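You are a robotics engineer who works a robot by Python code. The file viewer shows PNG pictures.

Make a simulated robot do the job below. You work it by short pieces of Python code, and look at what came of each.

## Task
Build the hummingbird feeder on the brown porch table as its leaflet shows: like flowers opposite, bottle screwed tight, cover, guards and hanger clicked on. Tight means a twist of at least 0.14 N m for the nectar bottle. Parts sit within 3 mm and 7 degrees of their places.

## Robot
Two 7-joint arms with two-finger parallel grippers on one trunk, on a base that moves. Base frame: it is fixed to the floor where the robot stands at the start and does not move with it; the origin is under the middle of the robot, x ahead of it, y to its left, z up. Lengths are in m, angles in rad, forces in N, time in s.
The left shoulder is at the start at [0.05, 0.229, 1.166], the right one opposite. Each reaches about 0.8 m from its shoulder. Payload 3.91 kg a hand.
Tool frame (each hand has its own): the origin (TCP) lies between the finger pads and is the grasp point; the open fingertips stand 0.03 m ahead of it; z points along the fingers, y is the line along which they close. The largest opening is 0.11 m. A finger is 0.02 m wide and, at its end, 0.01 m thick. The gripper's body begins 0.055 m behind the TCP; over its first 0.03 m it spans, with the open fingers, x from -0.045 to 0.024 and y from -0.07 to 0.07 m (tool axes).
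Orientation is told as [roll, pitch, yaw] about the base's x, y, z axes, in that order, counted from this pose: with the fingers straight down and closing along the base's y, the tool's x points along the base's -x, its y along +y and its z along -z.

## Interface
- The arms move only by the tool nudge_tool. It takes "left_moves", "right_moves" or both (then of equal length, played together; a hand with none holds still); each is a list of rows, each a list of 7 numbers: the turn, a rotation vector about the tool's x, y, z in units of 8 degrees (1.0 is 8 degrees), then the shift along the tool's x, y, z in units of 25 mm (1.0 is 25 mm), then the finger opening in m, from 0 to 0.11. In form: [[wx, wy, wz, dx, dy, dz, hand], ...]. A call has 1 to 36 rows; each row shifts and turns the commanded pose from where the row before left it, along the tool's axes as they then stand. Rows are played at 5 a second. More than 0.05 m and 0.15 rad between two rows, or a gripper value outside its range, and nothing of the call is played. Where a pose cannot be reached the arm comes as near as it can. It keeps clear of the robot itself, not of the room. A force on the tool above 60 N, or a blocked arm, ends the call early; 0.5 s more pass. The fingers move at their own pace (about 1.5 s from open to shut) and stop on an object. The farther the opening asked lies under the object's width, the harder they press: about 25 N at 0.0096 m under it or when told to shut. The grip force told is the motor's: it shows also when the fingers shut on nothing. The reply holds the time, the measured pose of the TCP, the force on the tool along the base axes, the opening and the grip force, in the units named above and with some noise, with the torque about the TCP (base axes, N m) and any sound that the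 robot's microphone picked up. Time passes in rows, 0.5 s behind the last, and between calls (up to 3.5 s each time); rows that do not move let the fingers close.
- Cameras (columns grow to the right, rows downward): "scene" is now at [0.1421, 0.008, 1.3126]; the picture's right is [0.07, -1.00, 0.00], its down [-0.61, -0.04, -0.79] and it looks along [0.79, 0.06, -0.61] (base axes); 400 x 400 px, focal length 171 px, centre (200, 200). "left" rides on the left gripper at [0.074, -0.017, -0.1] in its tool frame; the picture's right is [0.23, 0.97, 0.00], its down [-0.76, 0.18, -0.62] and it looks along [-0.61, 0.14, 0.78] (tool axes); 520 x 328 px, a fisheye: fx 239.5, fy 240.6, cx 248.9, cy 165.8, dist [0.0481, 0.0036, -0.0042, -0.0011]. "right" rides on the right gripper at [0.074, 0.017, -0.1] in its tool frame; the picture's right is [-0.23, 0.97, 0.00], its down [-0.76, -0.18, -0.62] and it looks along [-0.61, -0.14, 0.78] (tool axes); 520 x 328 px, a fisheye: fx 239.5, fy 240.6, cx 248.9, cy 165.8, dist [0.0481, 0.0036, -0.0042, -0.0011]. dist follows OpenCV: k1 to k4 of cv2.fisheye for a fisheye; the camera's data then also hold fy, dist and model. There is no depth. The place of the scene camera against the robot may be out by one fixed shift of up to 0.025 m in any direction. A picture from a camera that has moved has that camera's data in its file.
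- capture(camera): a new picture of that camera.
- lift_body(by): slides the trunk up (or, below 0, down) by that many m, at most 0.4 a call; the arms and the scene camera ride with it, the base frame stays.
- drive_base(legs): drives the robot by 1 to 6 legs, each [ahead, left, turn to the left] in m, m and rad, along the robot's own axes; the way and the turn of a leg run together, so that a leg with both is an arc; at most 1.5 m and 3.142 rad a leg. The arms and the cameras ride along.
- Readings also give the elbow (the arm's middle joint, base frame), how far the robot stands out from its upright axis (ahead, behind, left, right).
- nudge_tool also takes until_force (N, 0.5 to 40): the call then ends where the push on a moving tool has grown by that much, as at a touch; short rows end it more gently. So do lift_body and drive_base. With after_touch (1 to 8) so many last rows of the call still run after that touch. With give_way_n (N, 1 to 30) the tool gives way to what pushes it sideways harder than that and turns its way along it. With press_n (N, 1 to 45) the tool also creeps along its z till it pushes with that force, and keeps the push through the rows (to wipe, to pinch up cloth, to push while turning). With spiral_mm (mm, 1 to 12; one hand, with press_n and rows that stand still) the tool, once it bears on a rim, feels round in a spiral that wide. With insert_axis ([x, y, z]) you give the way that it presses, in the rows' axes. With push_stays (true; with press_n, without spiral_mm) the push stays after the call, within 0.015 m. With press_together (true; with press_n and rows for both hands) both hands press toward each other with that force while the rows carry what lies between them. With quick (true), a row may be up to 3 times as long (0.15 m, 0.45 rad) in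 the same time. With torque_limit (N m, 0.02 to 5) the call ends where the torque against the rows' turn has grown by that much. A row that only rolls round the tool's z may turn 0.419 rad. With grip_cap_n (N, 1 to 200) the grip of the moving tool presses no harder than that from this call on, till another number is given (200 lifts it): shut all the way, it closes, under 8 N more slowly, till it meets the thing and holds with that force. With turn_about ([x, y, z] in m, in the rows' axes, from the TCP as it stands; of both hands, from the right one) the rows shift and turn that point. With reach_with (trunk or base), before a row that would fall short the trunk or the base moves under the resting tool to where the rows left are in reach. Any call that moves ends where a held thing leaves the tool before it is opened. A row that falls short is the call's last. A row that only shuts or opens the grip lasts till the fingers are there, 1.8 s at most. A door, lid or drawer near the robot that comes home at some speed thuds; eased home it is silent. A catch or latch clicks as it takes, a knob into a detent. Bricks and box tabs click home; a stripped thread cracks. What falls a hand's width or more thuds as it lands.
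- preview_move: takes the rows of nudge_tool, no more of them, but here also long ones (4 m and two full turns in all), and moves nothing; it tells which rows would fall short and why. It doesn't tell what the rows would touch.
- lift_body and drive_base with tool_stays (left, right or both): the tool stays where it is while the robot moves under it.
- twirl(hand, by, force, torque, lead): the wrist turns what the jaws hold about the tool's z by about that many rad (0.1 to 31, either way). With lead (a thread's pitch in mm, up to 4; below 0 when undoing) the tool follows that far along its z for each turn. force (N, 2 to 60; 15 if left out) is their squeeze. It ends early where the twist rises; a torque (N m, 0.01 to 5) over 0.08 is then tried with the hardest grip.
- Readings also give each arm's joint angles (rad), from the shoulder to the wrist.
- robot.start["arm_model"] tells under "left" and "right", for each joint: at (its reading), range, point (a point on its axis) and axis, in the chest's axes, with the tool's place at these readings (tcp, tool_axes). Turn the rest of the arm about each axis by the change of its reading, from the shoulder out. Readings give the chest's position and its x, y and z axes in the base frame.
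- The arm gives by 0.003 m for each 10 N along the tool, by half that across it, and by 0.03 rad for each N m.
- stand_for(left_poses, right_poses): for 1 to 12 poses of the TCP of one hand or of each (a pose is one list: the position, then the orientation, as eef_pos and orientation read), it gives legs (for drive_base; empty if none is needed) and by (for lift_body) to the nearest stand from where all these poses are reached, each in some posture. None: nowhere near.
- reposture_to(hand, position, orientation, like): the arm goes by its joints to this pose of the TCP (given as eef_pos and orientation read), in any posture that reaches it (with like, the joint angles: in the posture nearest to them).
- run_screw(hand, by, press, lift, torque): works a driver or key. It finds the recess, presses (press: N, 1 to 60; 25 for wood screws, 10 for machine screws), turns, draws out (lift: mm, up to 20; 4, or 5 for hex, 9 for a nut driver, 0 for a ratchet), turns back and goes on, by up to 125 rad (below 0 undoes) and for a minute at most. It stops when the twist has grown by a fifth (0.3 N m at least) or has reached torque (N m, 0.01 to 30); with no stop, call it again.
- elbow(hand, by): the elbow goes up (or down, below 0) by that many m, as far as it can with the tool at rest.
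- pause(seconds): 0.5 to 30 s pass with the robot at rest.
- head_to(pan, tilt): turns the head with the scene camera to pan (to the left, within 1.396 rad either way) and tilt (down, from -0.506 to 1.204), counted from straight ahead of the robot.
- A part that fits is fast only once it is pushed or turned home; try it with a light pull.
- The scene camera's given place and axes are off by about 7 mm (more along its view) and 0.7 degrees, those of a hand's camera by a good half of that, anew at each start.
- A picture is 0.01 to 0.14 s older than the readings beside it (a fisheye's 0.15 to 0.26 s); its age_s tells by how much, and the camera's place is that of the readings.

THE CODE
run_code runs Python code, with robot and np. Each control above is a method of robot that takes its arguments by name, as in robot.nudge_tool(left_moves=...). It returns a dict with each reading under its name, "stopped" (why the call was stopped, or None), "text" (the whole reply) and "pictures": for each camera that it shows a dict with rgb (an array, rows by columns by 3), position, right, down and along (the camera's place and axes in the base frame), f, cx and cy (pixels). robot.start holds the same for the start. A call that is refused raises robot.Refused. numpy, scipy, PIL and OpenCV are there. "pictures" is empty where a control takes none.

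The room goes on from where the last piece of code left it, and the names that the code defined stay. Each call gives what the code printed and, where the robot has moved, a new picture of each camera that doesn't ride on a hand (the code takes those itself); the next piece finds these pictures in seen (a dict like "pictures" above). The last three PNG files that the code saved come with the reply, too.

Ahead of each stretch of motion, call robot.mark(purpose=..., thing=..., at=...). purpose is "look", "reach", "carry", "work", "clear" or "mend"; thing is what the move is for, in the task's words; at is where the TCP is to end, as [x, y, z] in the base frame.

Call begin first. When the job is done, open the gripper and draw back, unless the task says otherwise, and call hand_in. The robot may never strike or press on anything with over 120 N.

Request:
begin()

```text
The code runs in /workdir/runs/start0.
t: 0.0
left_eef_pos: [0.4006, 0.2068, 1.1642]
left_orientation: [-0.003, -0.001, 0.002]
left_ft_force: [0.0, -0.2, -0.3]
left_torque: [0.02, 0.0, 0.0]
left_gripper_width: 0.1099
left_gripper_force: 0.0
left_joint angles: [1.789, 0.819, -1.223, 1.85, -1.264, 2.005, -2.014]
left_elbow: [0.2679, 0.4412, 1.2233]
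right_eef_pos: [0.3381, -0.1028, 1.0709]
right_orientation: [0.0, -0.001, 0.0]
right_ft_force: [-0.2, -0.2, -0.3]
right_torque: [0.0, 0.0, -0.04]
right_gripper_width: 0.1099
right_gripper_force: 0.0
right_joint angles: [1.454, 0.564, -1.11, 2.143, -1.433, 1.958, -1.559]
right_elbow: [0.3215, -0.3775, 1.1431]
trunk travel left (down, up): [-0.386, 0.117]
robot x, y, heading: [0.0004, -0.001, 0.001]
stands out: [0.447, 0.295, 0.512, 0.447]
chest position: [-0.001, -0.0002, 1.1666]
chest axes: [[1.0, 0.0, 0.0], [0.0, 1.0, 0.0], [0.0, 0.0, 1.0]]
head pan, tilt: [0.072, 0.653]
at 0 s; pictures: scene
```

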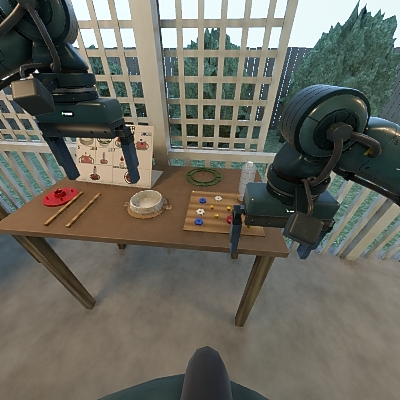

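```python
from PIL import Image
import cv2, json
s=robot.start
print(s.keys())
print(s['arm_model'])
for k,v in s['pictures'].items():
    print(k,{a:b for a,b in v.items() if a!='rgb'})
def save(p,name,scale=1,crop=None):
    im=Image.fromarray(p['rgb'] if isinstance(p,dict) else p)
    if crop: im=im.crop(crop)
    if scale!=1: im=im.resize((int(im.width*scale),int(im.height*scale)),Image.LANCZOS)
    im.save(name)
def cap(c):
    r=robot.capture(camera=c)
    return r['pictures'][c]
S=cap('scene');L=cap('left');R=cap('right')
save(S,'s.png',3);save(L,'l.png',2);save(R,'r.png',2)
for v in (S,L,R): print({a:b for a,b in v.items() if a!='rgb'})
```

```text
dict_keys(['stopped', 'text', 't', 'left_eef_pos', 'left_orientation', 'left_ft_force', 'left_torque', 'left_gripper_width', 'left_gripper_force', 'left_joint angles', 'left_elbow', 'right_eef_pos', 'right_orientation', 'right_ft_force', 'right_torque', 'right_gripper_width', 'right_gripper_force', 'right_joint angles', 'right_elbow', 'trunk travel left (down, up)', 'robot x, y, heading', 'stands out', 'chest position', 'chest axes', 'head pan, tilt', 'pictures', 'arm_model'])
{'left': {'at': [1.78861, 0.81873, -1.22295, 1.8504, -1.26327, 2.00538, -2.01428], 'range': [[-1.15192, 2.96706], [-0.40143, 2.56563], [-2.56563, 2.56563], [0.03491, 2.51327], [-2.86234, 2.86234], [-2.00713, 2.00713], [-3.00197, 3.00197]], 'point': [[0.05, 0.1646, 0.0], [0.05, 0.229, 0.0], [0.112, 0.2969, 0.0137], [0.2687, 0.4426, 0.0554], [0.3222, 0.3744, 0.1014], [0.4017, 0.2074, 0.1874], [0.4017, 0.2074, 0.1324]], 'axis': [[0.0, -1.0, 0.0], [-0.2161, 0.0, 0.9764], [-0.667, -0.7303, -0.1476], [0.4461, -0.2328, -0.8641], [-0.3895, 0.8188, -0.4217], [0.903, 0.4296, 0.0002], [-0.0005, 0.0006, 1.0]], 'slides': [False, False, False, False, False, False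, False], 'tcp': [0.4018, 0.2073, -0.0026], 'tool_axes': [[-1.0, -0.0006, -0.0005], [-0.0006, 1.0, -0.0006], [0.0005, -0.0006, -1.0]]}, 'right': {'at': [1.45473, 0.56357, -1.11073, 2.14292, -1.43361, 1.95739, -1.55771], 'range': [[-1.15192, 2.96706], [-0.40143, 2.56563], [-2.56563, 2.56563], [0.03491, 2.51327], [-2.86234, 2.86234], [-2.00713, 2.00713], [-3.00197, 3.00197]], 'point': [[0.05, -0.1646, 0.0], [0.05, -0.229, 0.0], [0.1281, -0.2787, -0.0091], [0.3208, -0.3795, -0.0226], [0.3395, -0.2913, 0.0161], [0.3371, -0.1024, 0.093], [0.3371, -0.1024, 0.038]], 'axis': [[0.0, -1.0, 0.0], [-0.1158, 0.0, -0.9933], [0.8397, -0.5342, -0.0979], [-0.1318, -0.3754, 0.9175], [-0.0117, 0.9261, 0.3772], [-0.9999, -0.0127, 0.0002], [-0.0002, 0.0001, -1.0]], 'slides': [False, False, False, False, False, False, False], 'tcp': [0.3371, -0.1024, -0.097], 'tool_axes': [[-1.0, 0.0003, 0.0002], [0.0003, 1.0, 0.0001], [-0.0002, 0.0001, -1.0]]}}
scene {'position': array([0.1421, 0.008 , 1.3126]), 'right': array([ 0.0707, -0.9975,  0.    ]), 'down': array([-0.6058, -0.0429, -0.7945]), 'along': array([ 0.7925,  0.0562, -0.6073]), 'f': 170.8, 'cx': 200.0, 'cy': 200.0, 'age_s': 0.033}
right {'position': array([ 0.2614, -0.084 ,  1.1701]), 'right': array([0.2272, 0.9739, 0.0017]), 'down': array([ 0.7622, -0.1789,  0.6221]), 'along': array([ 0.6062, -0.1401, -0.7829]), 'f': 239.5, 'cx': 248.9, 'cy': 165.8, 'fy': 240.6, 'dist': array([ 0.0481,  0.0036, -0.0042, -0.0011]), 'model': 'fisheye', 'age_s': 0.201}
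left {'position': array([0.3285, 0.1892, 1.2628]), 'right': array([-0.2278,  0.9737, -0.0013]), 'down': array([0.7612, 0.1788, 0.6234]), 'along': array([ 0.6072,  0.141 , -0.7819]), 'f': 239.5, 'cx': 248.9, 'cy': 165.8, 'fy': 240.6, 'dist': array([ 0.0481,  0.0036, -0.0042, -0.0011]), 'model': 'fisheye', 'age_s': 0.155}
{'position': array([0.1421, 0.008 , 1.3126]), 'right': array([ 0.0707, -0.9975,  0.    ]), 'down': array([-0.6058, -0.0429, -0.7945]), 'along': array([ 0.7925,  0.0562, -0.6073]), 'f': 170.8, 'cx': 200.0, 'cy': 200.0, 'age_s': 0.033}
{'position': array([0.3285, 0.1892, 1.2628]), 'right': array([-0.2278,  0.9737, -0.0013]), 'down': array([0.7612, 0.1788, 0.6234]), 'along': array([ 0.6072,  0.141 , -0.7819]), 'f': 239.5, 'cx': 248.9, 'cy': 165.8, 'fy': 240.6, 'dist': array([ 0.0481,  0.0036, -0.0042, -0.0011]), 'model': 'fisheye', 'age_s': 0.155}
{'position': array([ 0.2614, -0.084 ,  1.1701]), 'right': array([0.2272, 0.9739, 0.0017]), 'down': array([ 0.7622, -0.1789,  0.6221]), 'along': array([ 0.6062, -0.1401, -0.7829]), 'f': 239.5, 'cx': 248.9, 'cy': 165.8, 'fy': 240.6, 'dist': array([ 0.0481,  0.0036, -0.0042, -0.0011]), 'model': 'fisheye', 'age_s': 0.201}
at 0 s; pictures: s.png, l.png, r.png
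```

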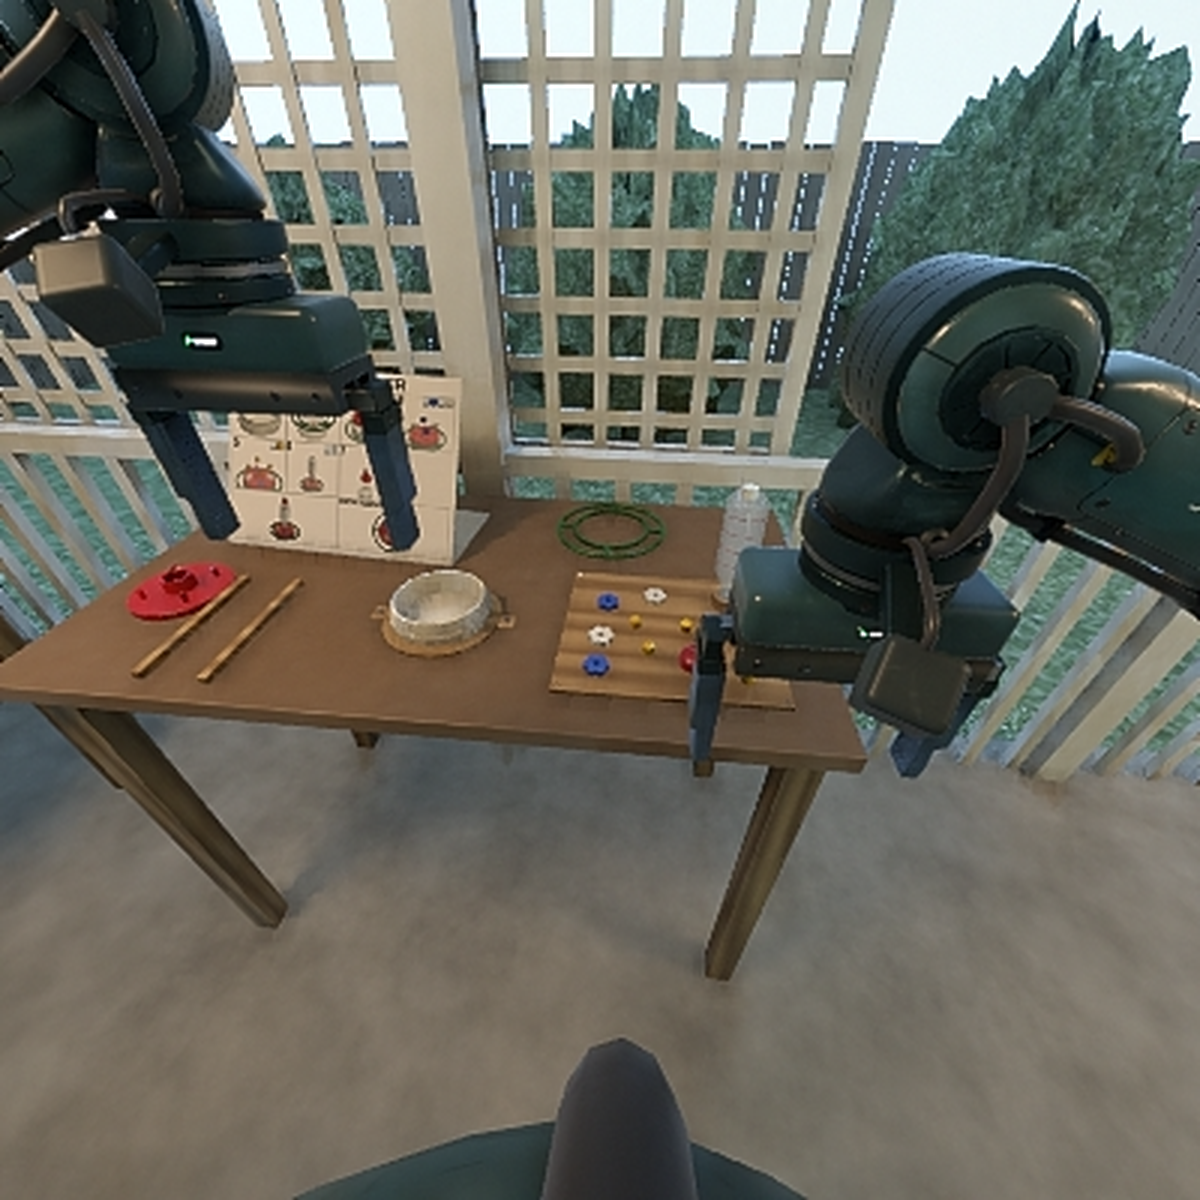

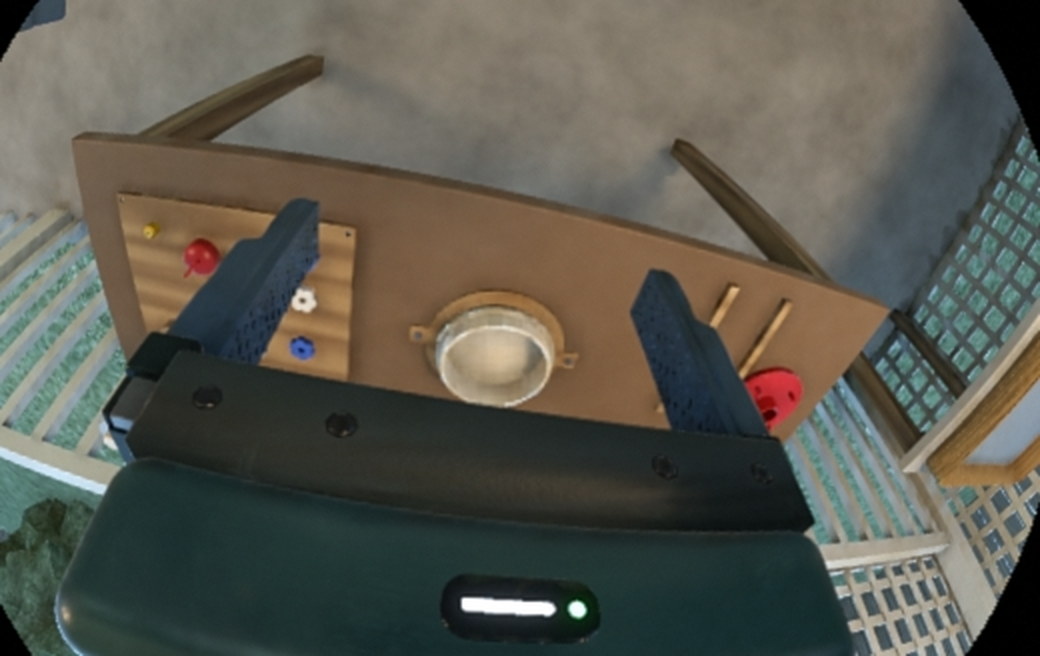

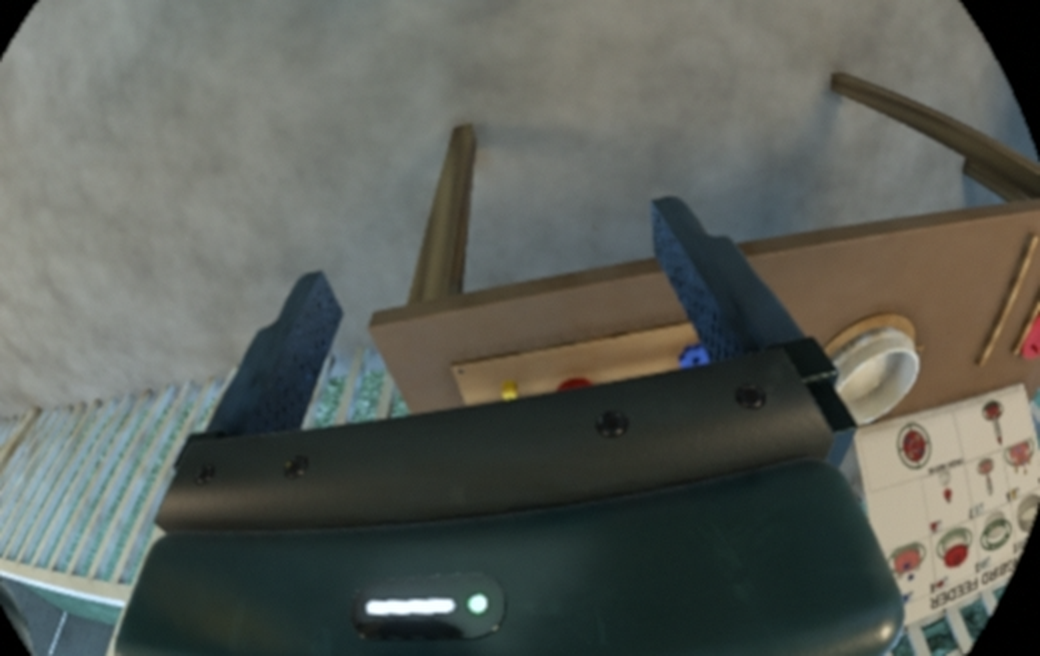

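```python
from scipy.spatial.transform import Rotation as Rot
def ray(p,u,v):
    if p.get('model')=='fisheye':
        K=np.array([[p['f'],0,p['cx']],[0,p['fy'],p['cy']],[0,0,1]])
        xd=(u-p['cx'])/p['f']; yd=(v-p['cy'])/p['fy']
        td=np.hypot(xd,yd); k=p['dist']; t=td
        for i in range(20):
            t=td/(1+k[0]*t**2+k[1]*t**4+k[2]*t**6+k[3]*t**8)
        s=np.sin(t)/max(td,1e-9)
        d=np.array([xd*s,yd*s,np.cos(t)])
    else:
        d=np.array([(u-p['cx'])/p['f'],(v-p['cy'])/p['f'],1.0])
    D=d[0]*np.array(p['right'])+d[1]*np.array(p['down'])+d[2]*np.array(p['along'])
    return np.array(p['position']),D/np.linalg.norm(D)
def proj(p,P):
    P=np.atleast_2d(np.array(P,float))-p['position']
    x=P@p['right'];y=P@p['down'];z=P@p['along']
    if p.get('model')=='fisheye':
        r=np.hypot(x,y);t=np.arctan2(r,z);k=p['dist']
        td=t*(1+k[0]*t**2+k[1]*t**4+k[2]*t**6+k[3]*t**8)
        s=td/np.maximum(r,1e-9)
        return np.stack([p['cx']+p['f']*x*s,p['cy']+p['fy']*y*s],-1)
    return np.stack([p['cx']+p['f']*x/z,p['cy']+p['f']*y/z],-1)
def onz(p,u,v,z):
    o,d=ray(p,u,v);return o+d*(z-o[2])/d[2]
def tri(obs):
    A=np.zeros((3,3));b=np.zeros(3);rs=[]
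    for p,u,v in obs:
        o,d=ray(p,u,v);M=np.eye(3)-np.outer(d,d);A+=M;b+=M@o;rs.append((o,M))
    X=np.linalg.solve(A,b)
    return X,[round(float(np.linalg.norm(M@(X-o))),4) for o,M in rs]
np.set_printoptions(precision=4,suppress=True)
S0,L0,R0=S,L,R
print('table near right corner',tri([(S,866/3,760/3),(L,74/2,137/2),(R,370/2,324/2)]))
print('board near right',tri([(S,795/3,708/3),(L,118/2,193/2),(R,451/2,365/2)]))
print('board near left',tri([(S,551/3,689/3),(L,356/2,228/2)]))
print('white',tri([(S,601/3,634/3),(L,304/2,300/2)]))
print('blue',tri([(S,608/3,601/3),(L,302/2,348/2)]))
print('stick',tri([(S,203/3,679/3),(L,733/2,288/2),(R,1033/2,236/2)]))
print('basin',tri([(S,439/3,596/3),(L,495/2,364/2),(R,877/2,378/2)]))
save(S,'a.png',8,(30,110,180,240));save(S,'b.png',8,(170,150,300,250))
save(np.rot90(R['rgb'],2),'c.png',8,(0,0,120,150))
```

```text
table near right corner (array([ 0.5073, -0.266 ,  0.8164]), [0.0049, 0.0024, 0.0073])
board near right (array([ 0.5701, -0.2012,  0.8238]), [0.0064, 0.0017, 0.0079])
board near left (array([0.5569, 0.0985, 0.854 ]), [0.0036, 0.0036])
white (array([0.6539, 0.0456, 0.8579]), [0.0049, 0.0049])
blue (array([0.7269, 0.0406, 0.857 ]), [0.0056, 0.0056])
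stick (array([0.5387, 0.5165, 0.8388]), [0.0192, 0.0052, 0.0145])
basin (array([0.6821, 0.2688, 0.8687]), [0.02, 0.0018, 0.0184])
at 0 s; pictures: a.png, b.png, c.png
```

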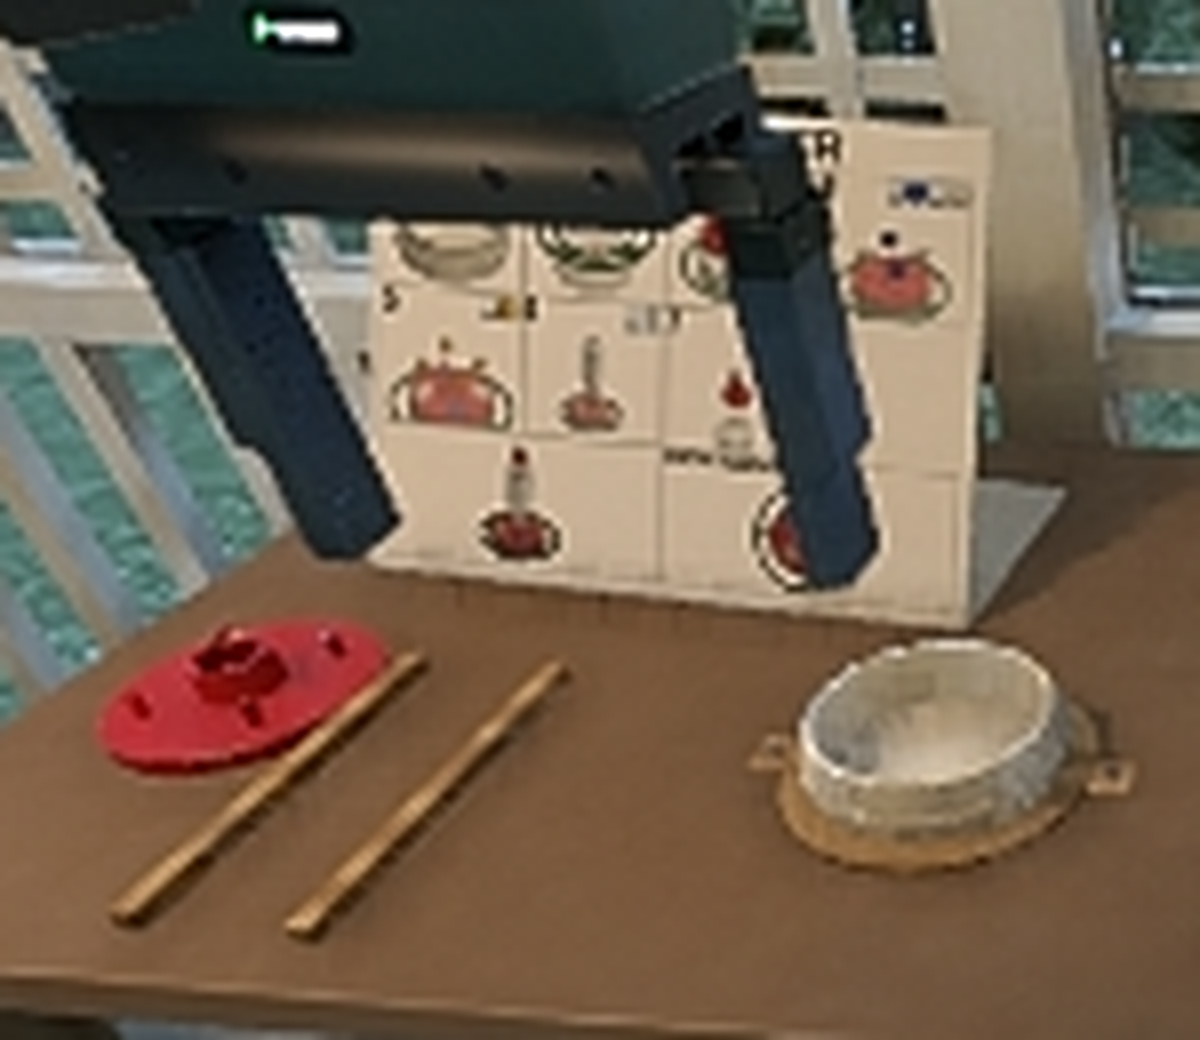

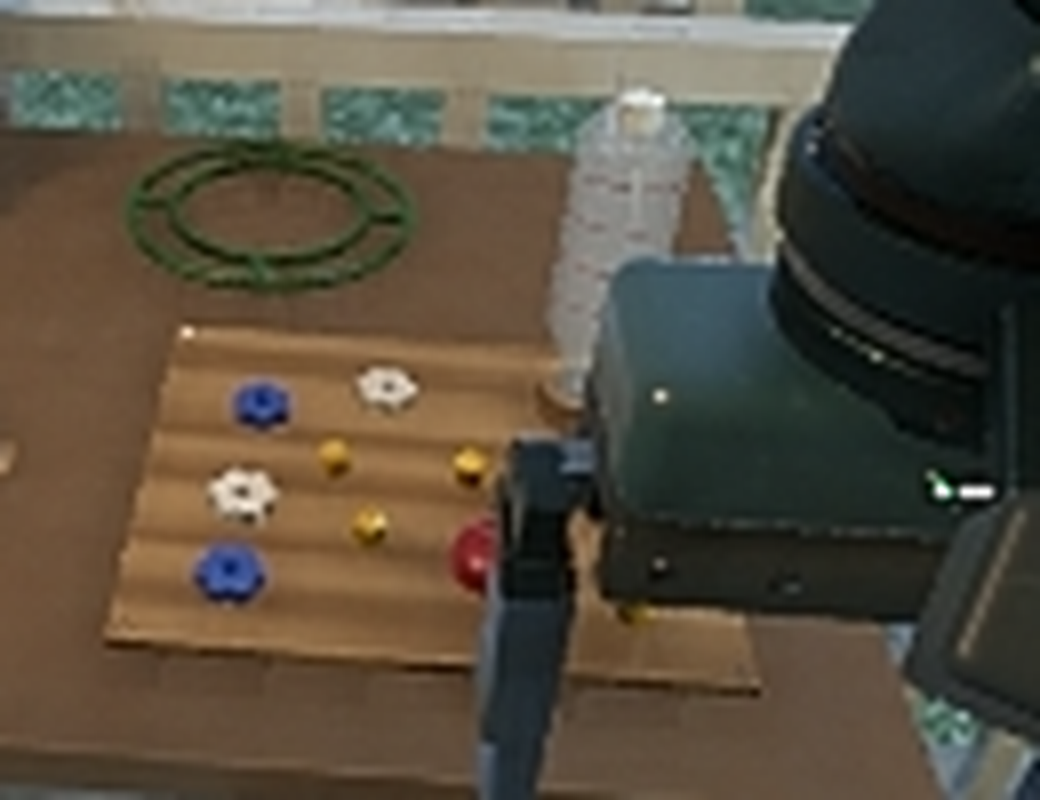

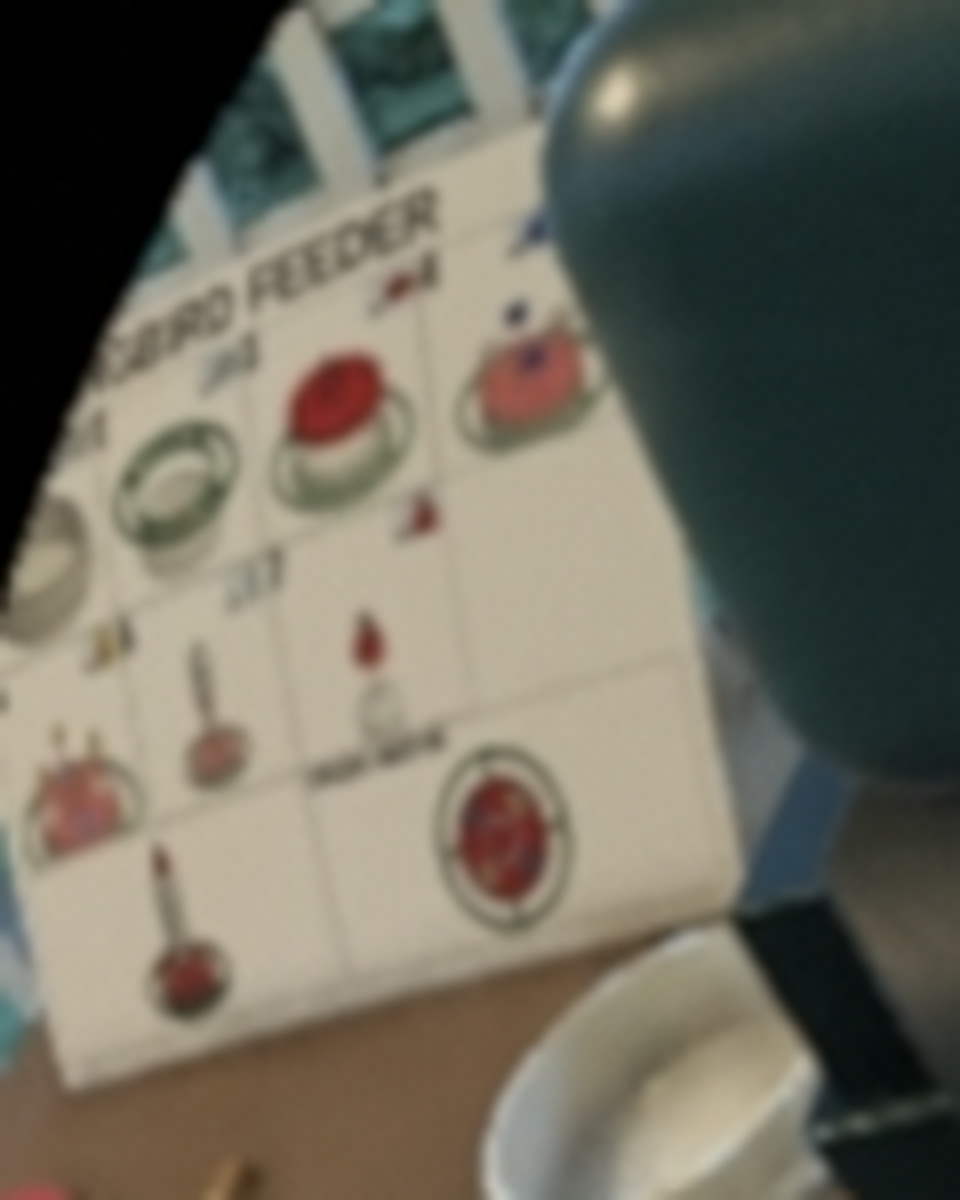

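```python
pts={'corner':[(866/3,760/3),(74/2,137/2),(370/2,324/2)],
'board':[(795/3,708/3),(118/2,193/2),(451/2,365/2)],
'stick':[(203/3,679/3),(733/2,288/2),(1033/2,236/2)],
'basin':[(439/3,596/3),(495/2,364/2),(877/2,378/2)],
'footR':[(717/3,978/3),(322/2,66/2),(463/2,127/2)],
'footL':[(272/3,924/3),(676/2,145/2),(836/2,78/2)]}
for k,(a,b,c) in pts.items():
    X,res=tri([(L,*b),(R,*c)]); o,d=ray(S,*a); e=(np.eye(3)-np.outer(d,d))@(X-o)
    print(k,X,res,'scene err',e)
for z in (0.82,0.84):
  print(z)
  for n,(u,v) in dict(nl=(0,688),nr=(866,760),fr=(775,512),fl=(200,530),leafR=(454,565),leafL=(228,542),cover=(182,592),ring=(610,531),basin=(440,622),bottle=(722,602),b1=(551,689),b2=(795,708),b3=(579,572)).items():
    print(n,onz(S,u/3,v/3,z))
save(np.rot90(L['rgb'],2),'c.png',5,(100,100,320,240))
save(np.rot90(L['rgb'],2),'d.png',6,(320,100,500,260))
```

```text
corner [ 0.5082 -0.2699  0.8097] [0.0046, 0.0046] scene err [-0.0068 -0.0011 -0.0045]
board [ 0.5715 -0.2052  0.8163] [0.0044, 0.0044] scene err [-0.0082 -0.0029 -0.0061]
stick [0.5416 0.5252 0.8195] [0.0035, 0.0035] scene err [-0.0141 -0.0108 -0.0246]
basin [0.6864 0.2728 0.8509] [0.0075, 0.0075] scene err [-0.0181 -0.0037 -0.0255]
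footR [ 0.5703 -0.248  -0.0976] [0.0148, 0.0148] scene err [-0.0001 -0.0154  0.0026]
footL [0.5424 0.7231 0.0532] [0.0092, 0.0092] scene err [-0.0063 -0.0303 -0.0203]
0.82
nl [0.5432 0.814  0.82  ]
nr [ 0.5107 -0.2656  0.82  ]
fr [ 1.1053 -0.2819  0.82  ]
fl [0.952  0.8384 0.82  ]
leafR [0.8669 0.3138 0.82  ]
leafL [0.9131 0.7556 0.82  ]
cover [0.7584 0.7289 0.82  ]
ring [1.0041 0.0499 0.82  ]
basin [0.7138 0.289  0.82  ]
bottle [ 0.7933 -0.1384  0.82  ]
b1 [0.5919 0.1033 0.82  ]
b2 [ 0.5819 -0.2034  0.82  ]
b3 [0.8608 0.0949 0.82  ]
0.84
nl [0.527  0.7812 0.84  ]
nr [ 0.4957 -0.2544  0.84  ]
fr [ 1.0662 -0.2701  0.84  ]
fl [0.9192 0.8046 0.84  ]
leafR [0.8375 0.3014 0.84  ]
leafL [0.8818 0.7253 0.84  ]
cover [0.7334 0.6996 0.84  ]
ring [0.9691 0.0482 0.84  ]
basin [0.6906 0.2776 0.84  ]
bottle [ 0.7669 -0.1325  0.84  ]
b1 [0.5736 0.0994 0.84  ]
b2 [ 0.564  -0.1948  0.84  ]
b3 [0.8316 0.0913 0.84  ]
at 0 s; pictures: c.png, d.png
```

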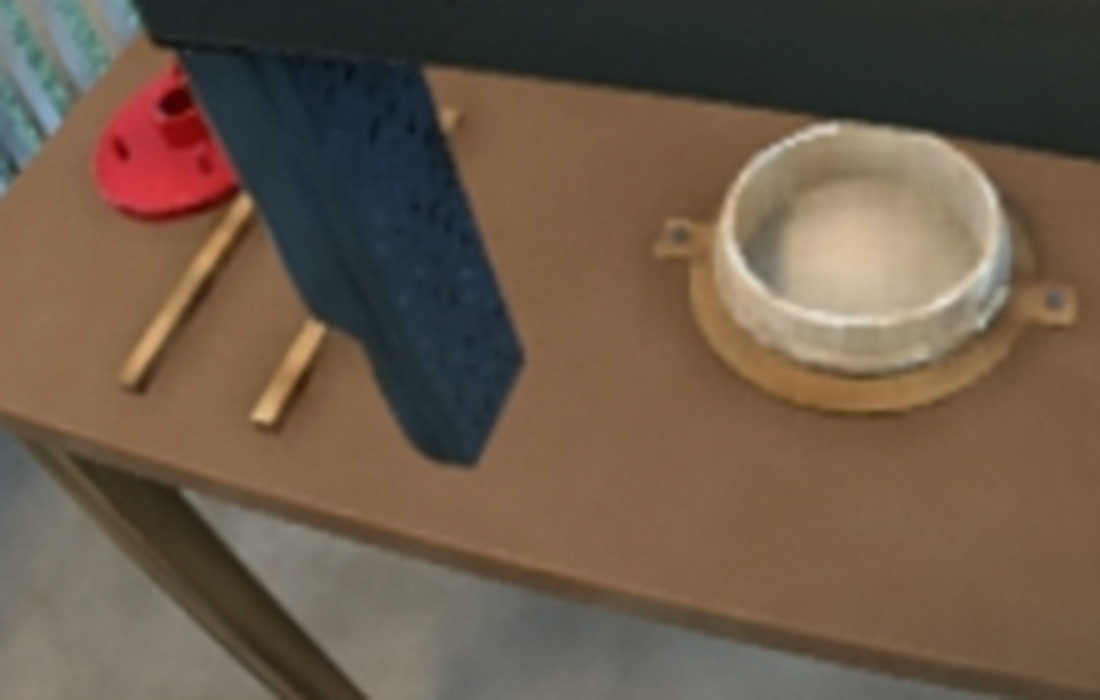

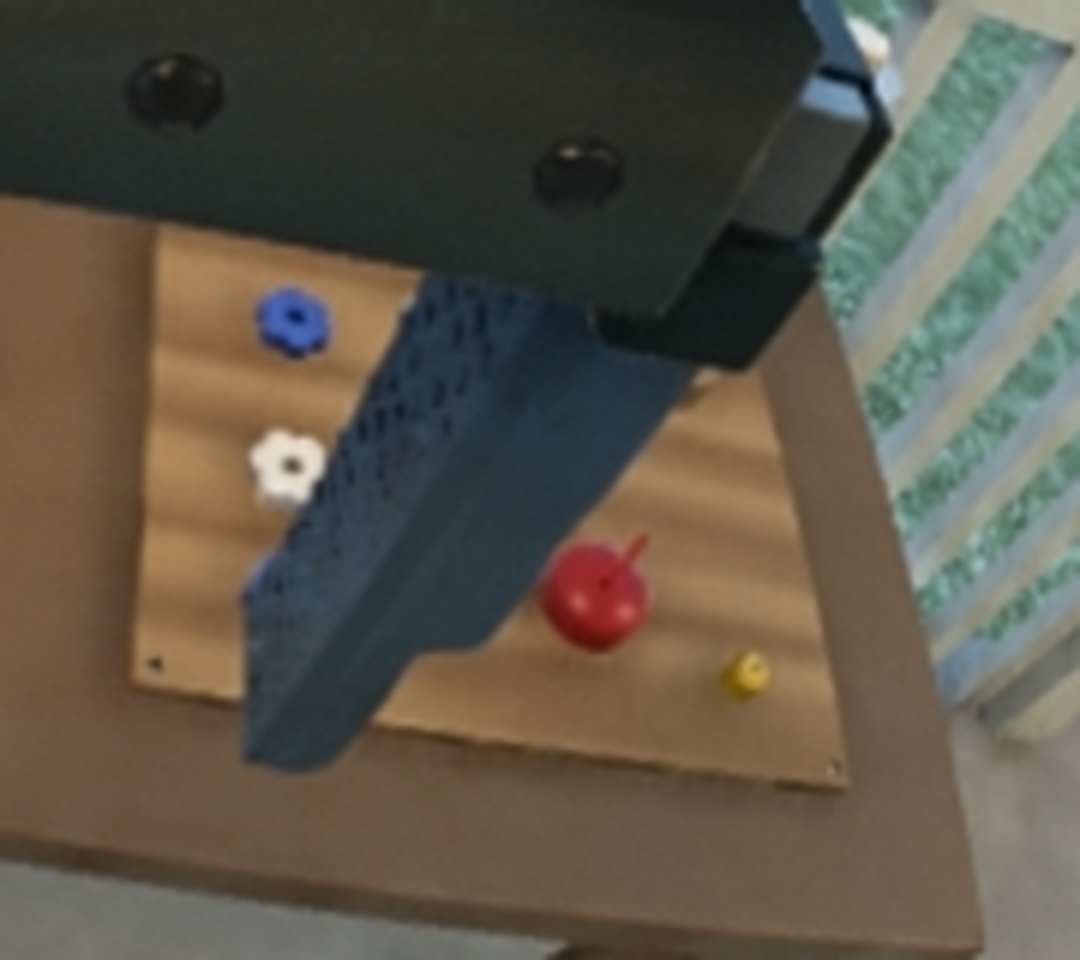

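```python
def show(r):
    print(r['text'])
r=robot.stand_for(right_poses=[[0.895,0.05,0.85,0,0,0],[0.60,0.275,0.88,0,0,0]]);show(r)
r=robot.stand_for(left_poses=[[0.74,0.71,0.86,0,0,0],[0.69,0.275,0.90,0,0,0]]);show(r)
r=robot.stand_for(left_poses=[[0.74,0.71,0.86,0,0,0],[0.69,0.275,0.90,0,0,0]],right_poses=[[0.895,0.05,0.85,0,0,0],[0.60,0.275,0.88,0,0,0],[0.78,-0.135,1.0,0,0,0],[0.69,0.275,1.15,0,0,0],[0.61,-0.16,0.85,0,0,0],[0.61,0.05,0.85,0,0,0],[0.73,0.3,0.9,0,0,0]]);show(r)
m=robot.start['arm_model']['right']
P=np.array(m['point']);print(np.linalg.norm(P[3]-P[1]),np.linalg.norm(P[5]-P[3]))
```

```text
legs: [[0.375, 0.225, 0.0]]
by: 0.0
legs: [[0.3, 0.225, 0.0]]
by: 0.0
legs: [[0.375, 0.225, 0.0]]
by: 0.0
0.3106342704854054 0.30068831038136484
at 0 s; pictures: scene
```

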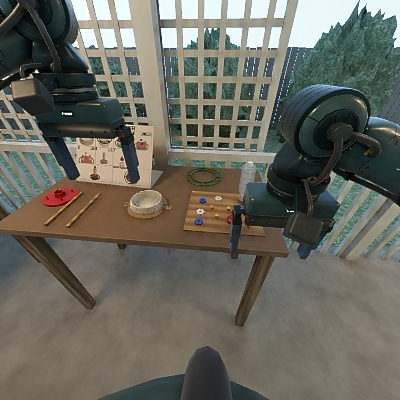

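```python
robot.mark(purpose="look",thing="porch table with the feeder parts",at=[0.338,-0.103,1.071])
r=robot.head_to(pan=0.072,tilt=0.95);show(r)
S1=cap('scene');print({a:b for a,b in S1.items() if a!='rgb'})
save(S1,'a.png',3)
save(S0,'b.png',6,(100,320,300,400))
```

```text
t: 1.2
left_eef_pos: [0.4006, 0.2068, 1.1642]
left_orientation: [-0.003, -0.001, 0.002]
left_ft_force: [-0.4, 0.2, -0.3]
left_torque: [0.03, 0.02, -0.02]
left_gripper_width: 0.1099
left_gripper_force: 0.0
left_joint angles: [1.789, 0.819, -1.223, 1.85, -1.264, 2.005, -2.014]
left_elbow: [0.2679, 0.4412, 1.2233]
right_eef_pos: [0.3381, -0.1028, 1.0709]
right_orientation: [0.0, -0.001, 0.0]
right_ft_force: [1.0, -0.5, 0.3]
right_torque: [0.01, -0.04, -0.03]
right_gripper_width: 0.1099
right_gripper_force: 0.1
right_joint angles: [1.454, 0.564, -1.11, 2.143, -1.433, 1.958, -1.559]
right_elbow: [0.3215, -0.3775, 1.1431]
trunk travel left (down, up): [-0.386, 0.117]
robot x, y, heading: [0.0004, -0.001, 0.001]
stands out: [0.447, 0.295, 0.512, 0.447]
chest position: [-0.001, -0.0002, 1.1666]
chest axes: [[1.0, 0.0, 0.0], [0.0, 1.0, 0.0], [0.0, 0.0, 1.0]]
head pan, tilt: [0.072, 0.949]
{'position': array([0.1211, 0.0065, 1.282 ]), 'right': array([ 0.0707, -0.9975,  0.    ]), 'down': array([-0.8108, -0.0575, -0.5825]), 'along': array([ 0.5811,  0.0412, -0.8128]), 'f': 170.8, 'cx': 200.0, 'cy': 200.0, 'age_s': 0.032}
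at 1 s; pictures: scene, a.png, b.png
```

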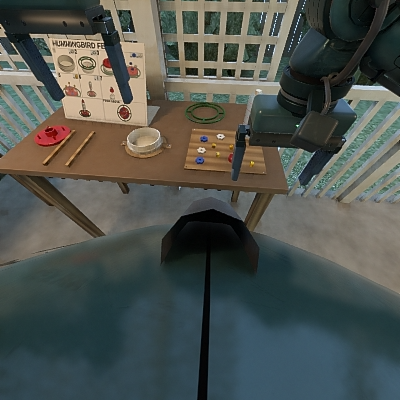

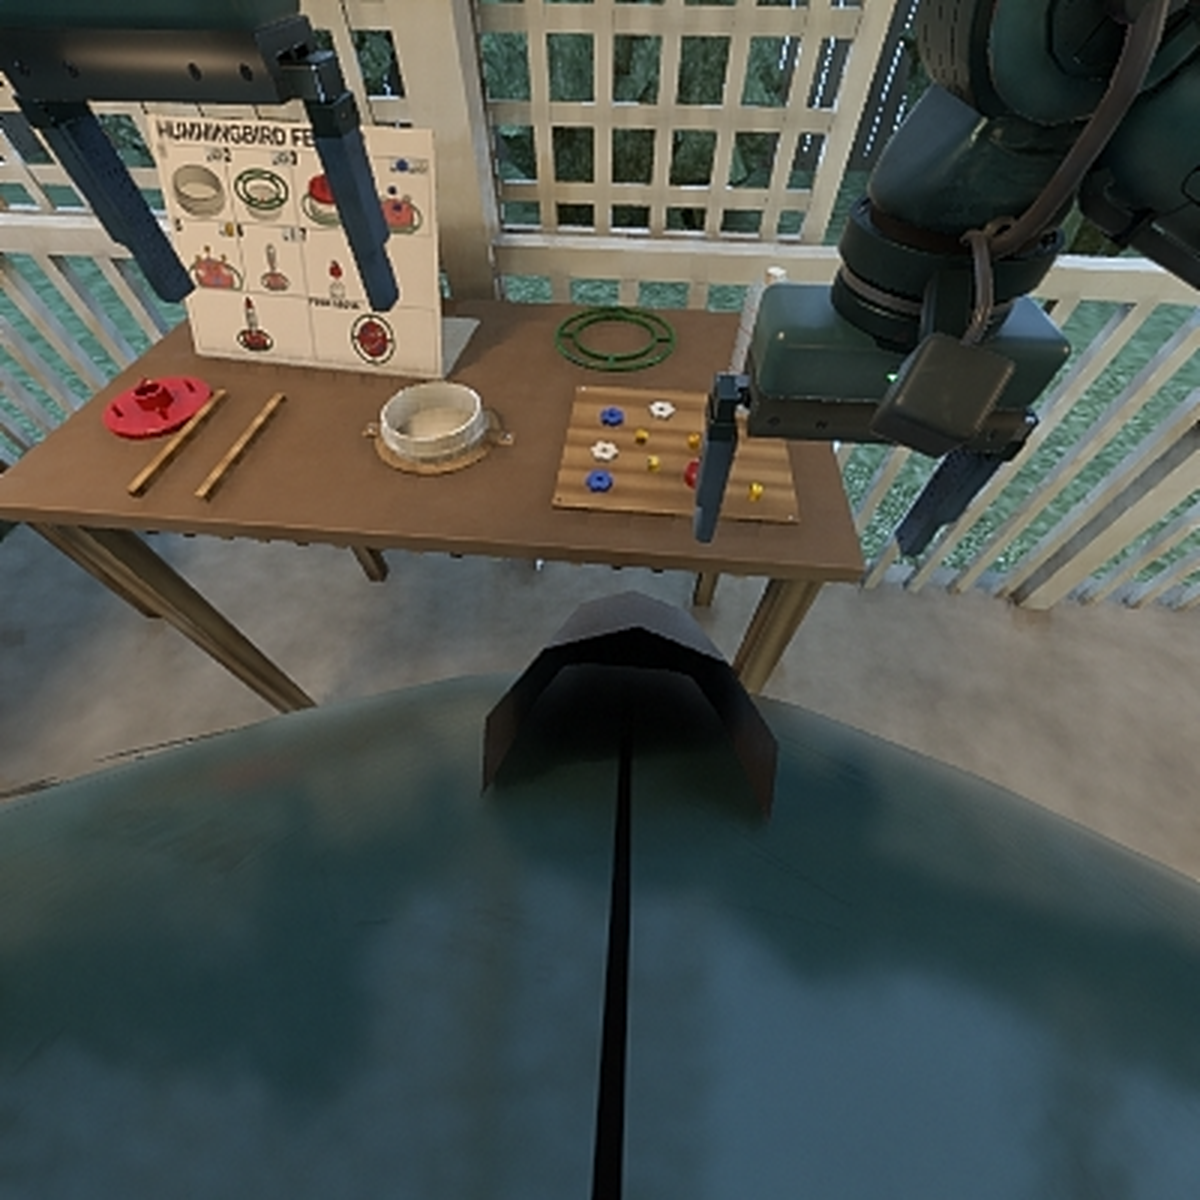

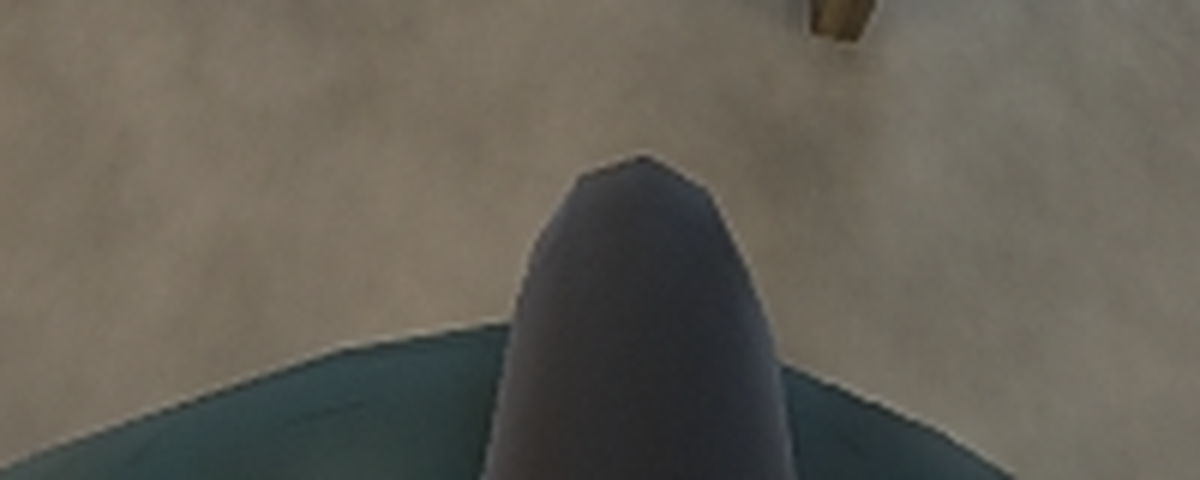

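```python
print(tri([(S0,100+642/6,320+156/6),(S1,633/3,590/3)]))
robot.mark(purpose="reach",thing="feeder parts on the porch table",at=[0.61,0.14,1.07])
r=robot.head_to(pan=0.072,tilt=0.62)
r=robot.drive_base(legs=[[0.275,0.24,0.0]]);show(r)
S2=cap('scene');L2=cap('left');R2=cap('right')
def rot(p): return np.ascontiguousarray(np.rot90(p['rgb'],2))
save(S2,'s.png',3);save(rot(L2),'l.png',2);save(rot(R2),'r.png',2)
```

```text
(array([0.1598, 0.0059, 1.2304]), [0.0008, 0.0008])
t: 5.4
left_eef_pos: [0.6767, 0.4463, 1.164]
left_orientation: [-0.003, -0.001, 0.0]
left_ft_force: [-0.4, -0.6, 0.2]
left_torque: [-0.02, 0.04, 0.01]
left_gripper_width: 0.1099
left_gripper_force: 0.0
left_joint angles: [1.789, 0.819, -1.223, 1.85, -1.264, 2.005, -2.014]
left_elbow: [0.5424, 0.6809, 1.2193]
right_eef_pos: [0.6124, 0.1369, 1.0697]
right_orientation: [0.0, -0.001, -0.001]
right_ft_force: [-0.2, 0.1, -0.1]
right_torque: [0.0, -0.03, -0.04]
right_gripper_width: 0.1099
right_gripper_force: 0.1
right_joint angles: [1.456, 0.564, -1.11, 2.143, -1.433, 1.958, -1.559]
right_elbow: [0.5948, -0.142, 1.1448]
trunk travel left (down, up): [-0.386, 0.117]
robot x, y, heading: [0.2736, 0.241, -0.008]
stands out: [0.447, 0.295, 0.512, 0.447]
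chest position: [0.2737, 0.2402, 1.1663]
chest axes: [[1.0, -0.0016, -0.0003], [0.0016, 1.0, -0.0002], [0.0003, 0.0002, 1.0]]
head pan, tilt: [0.072, 0.621]
at 5 s; pictures: scene, s.png, l.png, r.png
```

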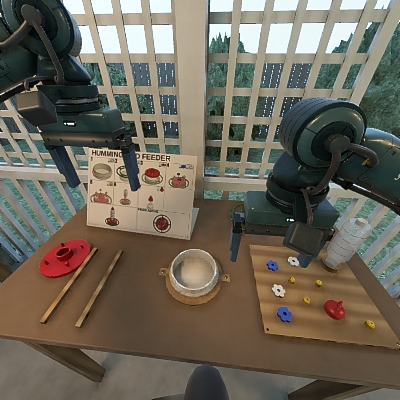

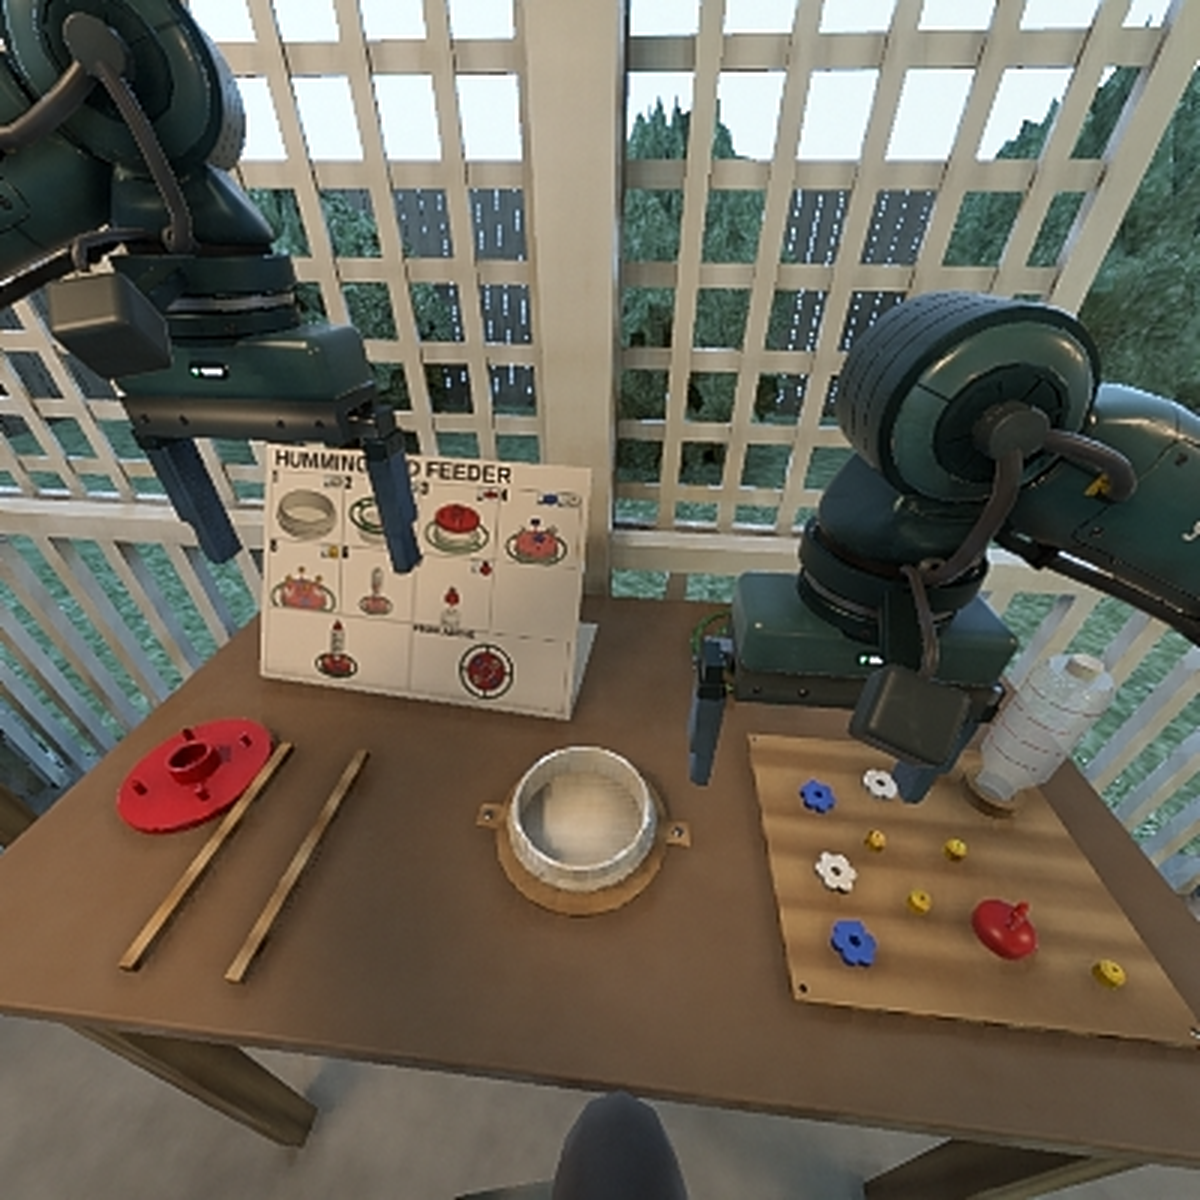

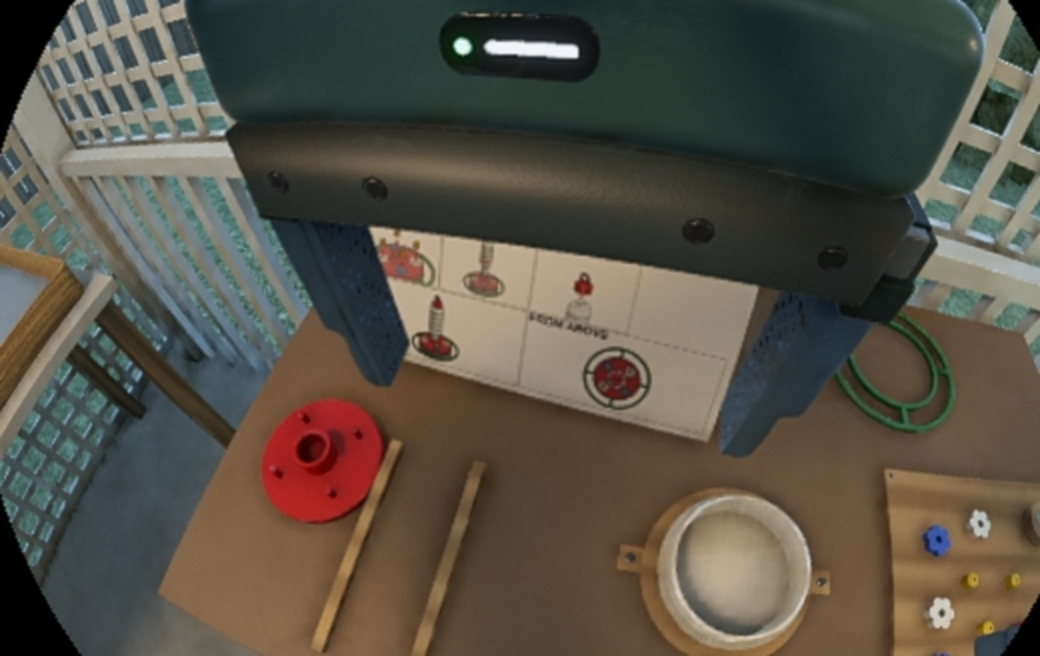

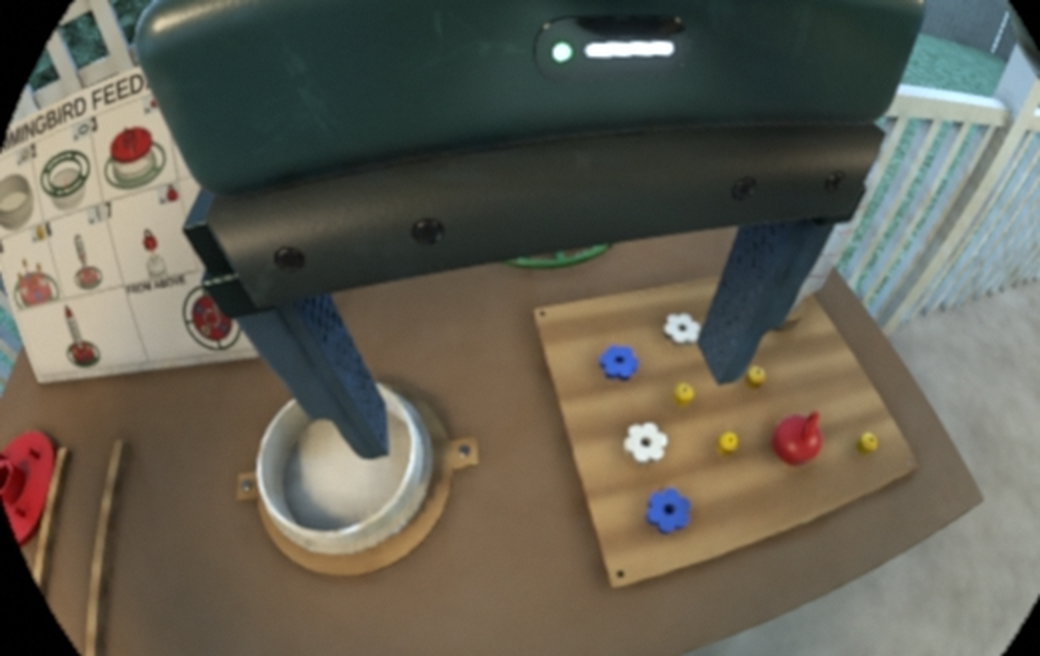

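```python
def avg(c,n=8):
    ps=[cap(c) for i in range(n)]
    p=dict(ps[-1]);p['rgb']=np.mean([q['rgb'].astype(float) for q in ps],0).round().astype(np.uint8)
    for k in ('position','right','down','along'): p[k]=np.mean([q[k] for q in ps],0)
    return p
S2=avg('scene');L2=avg('left');R2=avg('right')
def view(p,target,half,n=900,up=(0,0,1)):
    # virtual pinhole camera looking at the target; half = half-width in m at target
    o=np.array(p['position']);a=np.array(target,float)-o;D=np.linalg.norm(a);a/=D
    up=np.array(up,float)
    rgt=np.cross(a,up+np.array([0.5,0,0]));rgt/=np.linalg.norm(rgt);dn=np.cross(a,rgt)
    f=n/2*D/half
    u,v=np.meshgrid(np.arange(n),np.arange(n))
    P=o+a+((u-n/2)/f)[...,None]*rgt+((v-n/2)/f)[...,None]*dn
    uv=proj(p,P.reshape(-1,3)).reshape(n,n,2).astype(np.float32)
    im=cv2.remap(p['rgb'],uv[...,0]-PIXOFF,uv[...,1]-PIXOFF,cv2.INTER_CUBIC)
    return dict(rgb=im,position=o,right=rgt,down=dn,along=a,f=f,cx=n/2,cy=n/2)
PIXOFF=0.0
save(view(S2,[0.9,0.5,0.97],0.25,1100),'a.png')
save(view(L2,[0.88,0.5,0.88],0.22,1100),'b.png')
save(view(R2,[0.9,0.52,0.97],0.22,1100),'c.png')
```

```text
at 5 s; pictures: a.png, b.png, c.png
```

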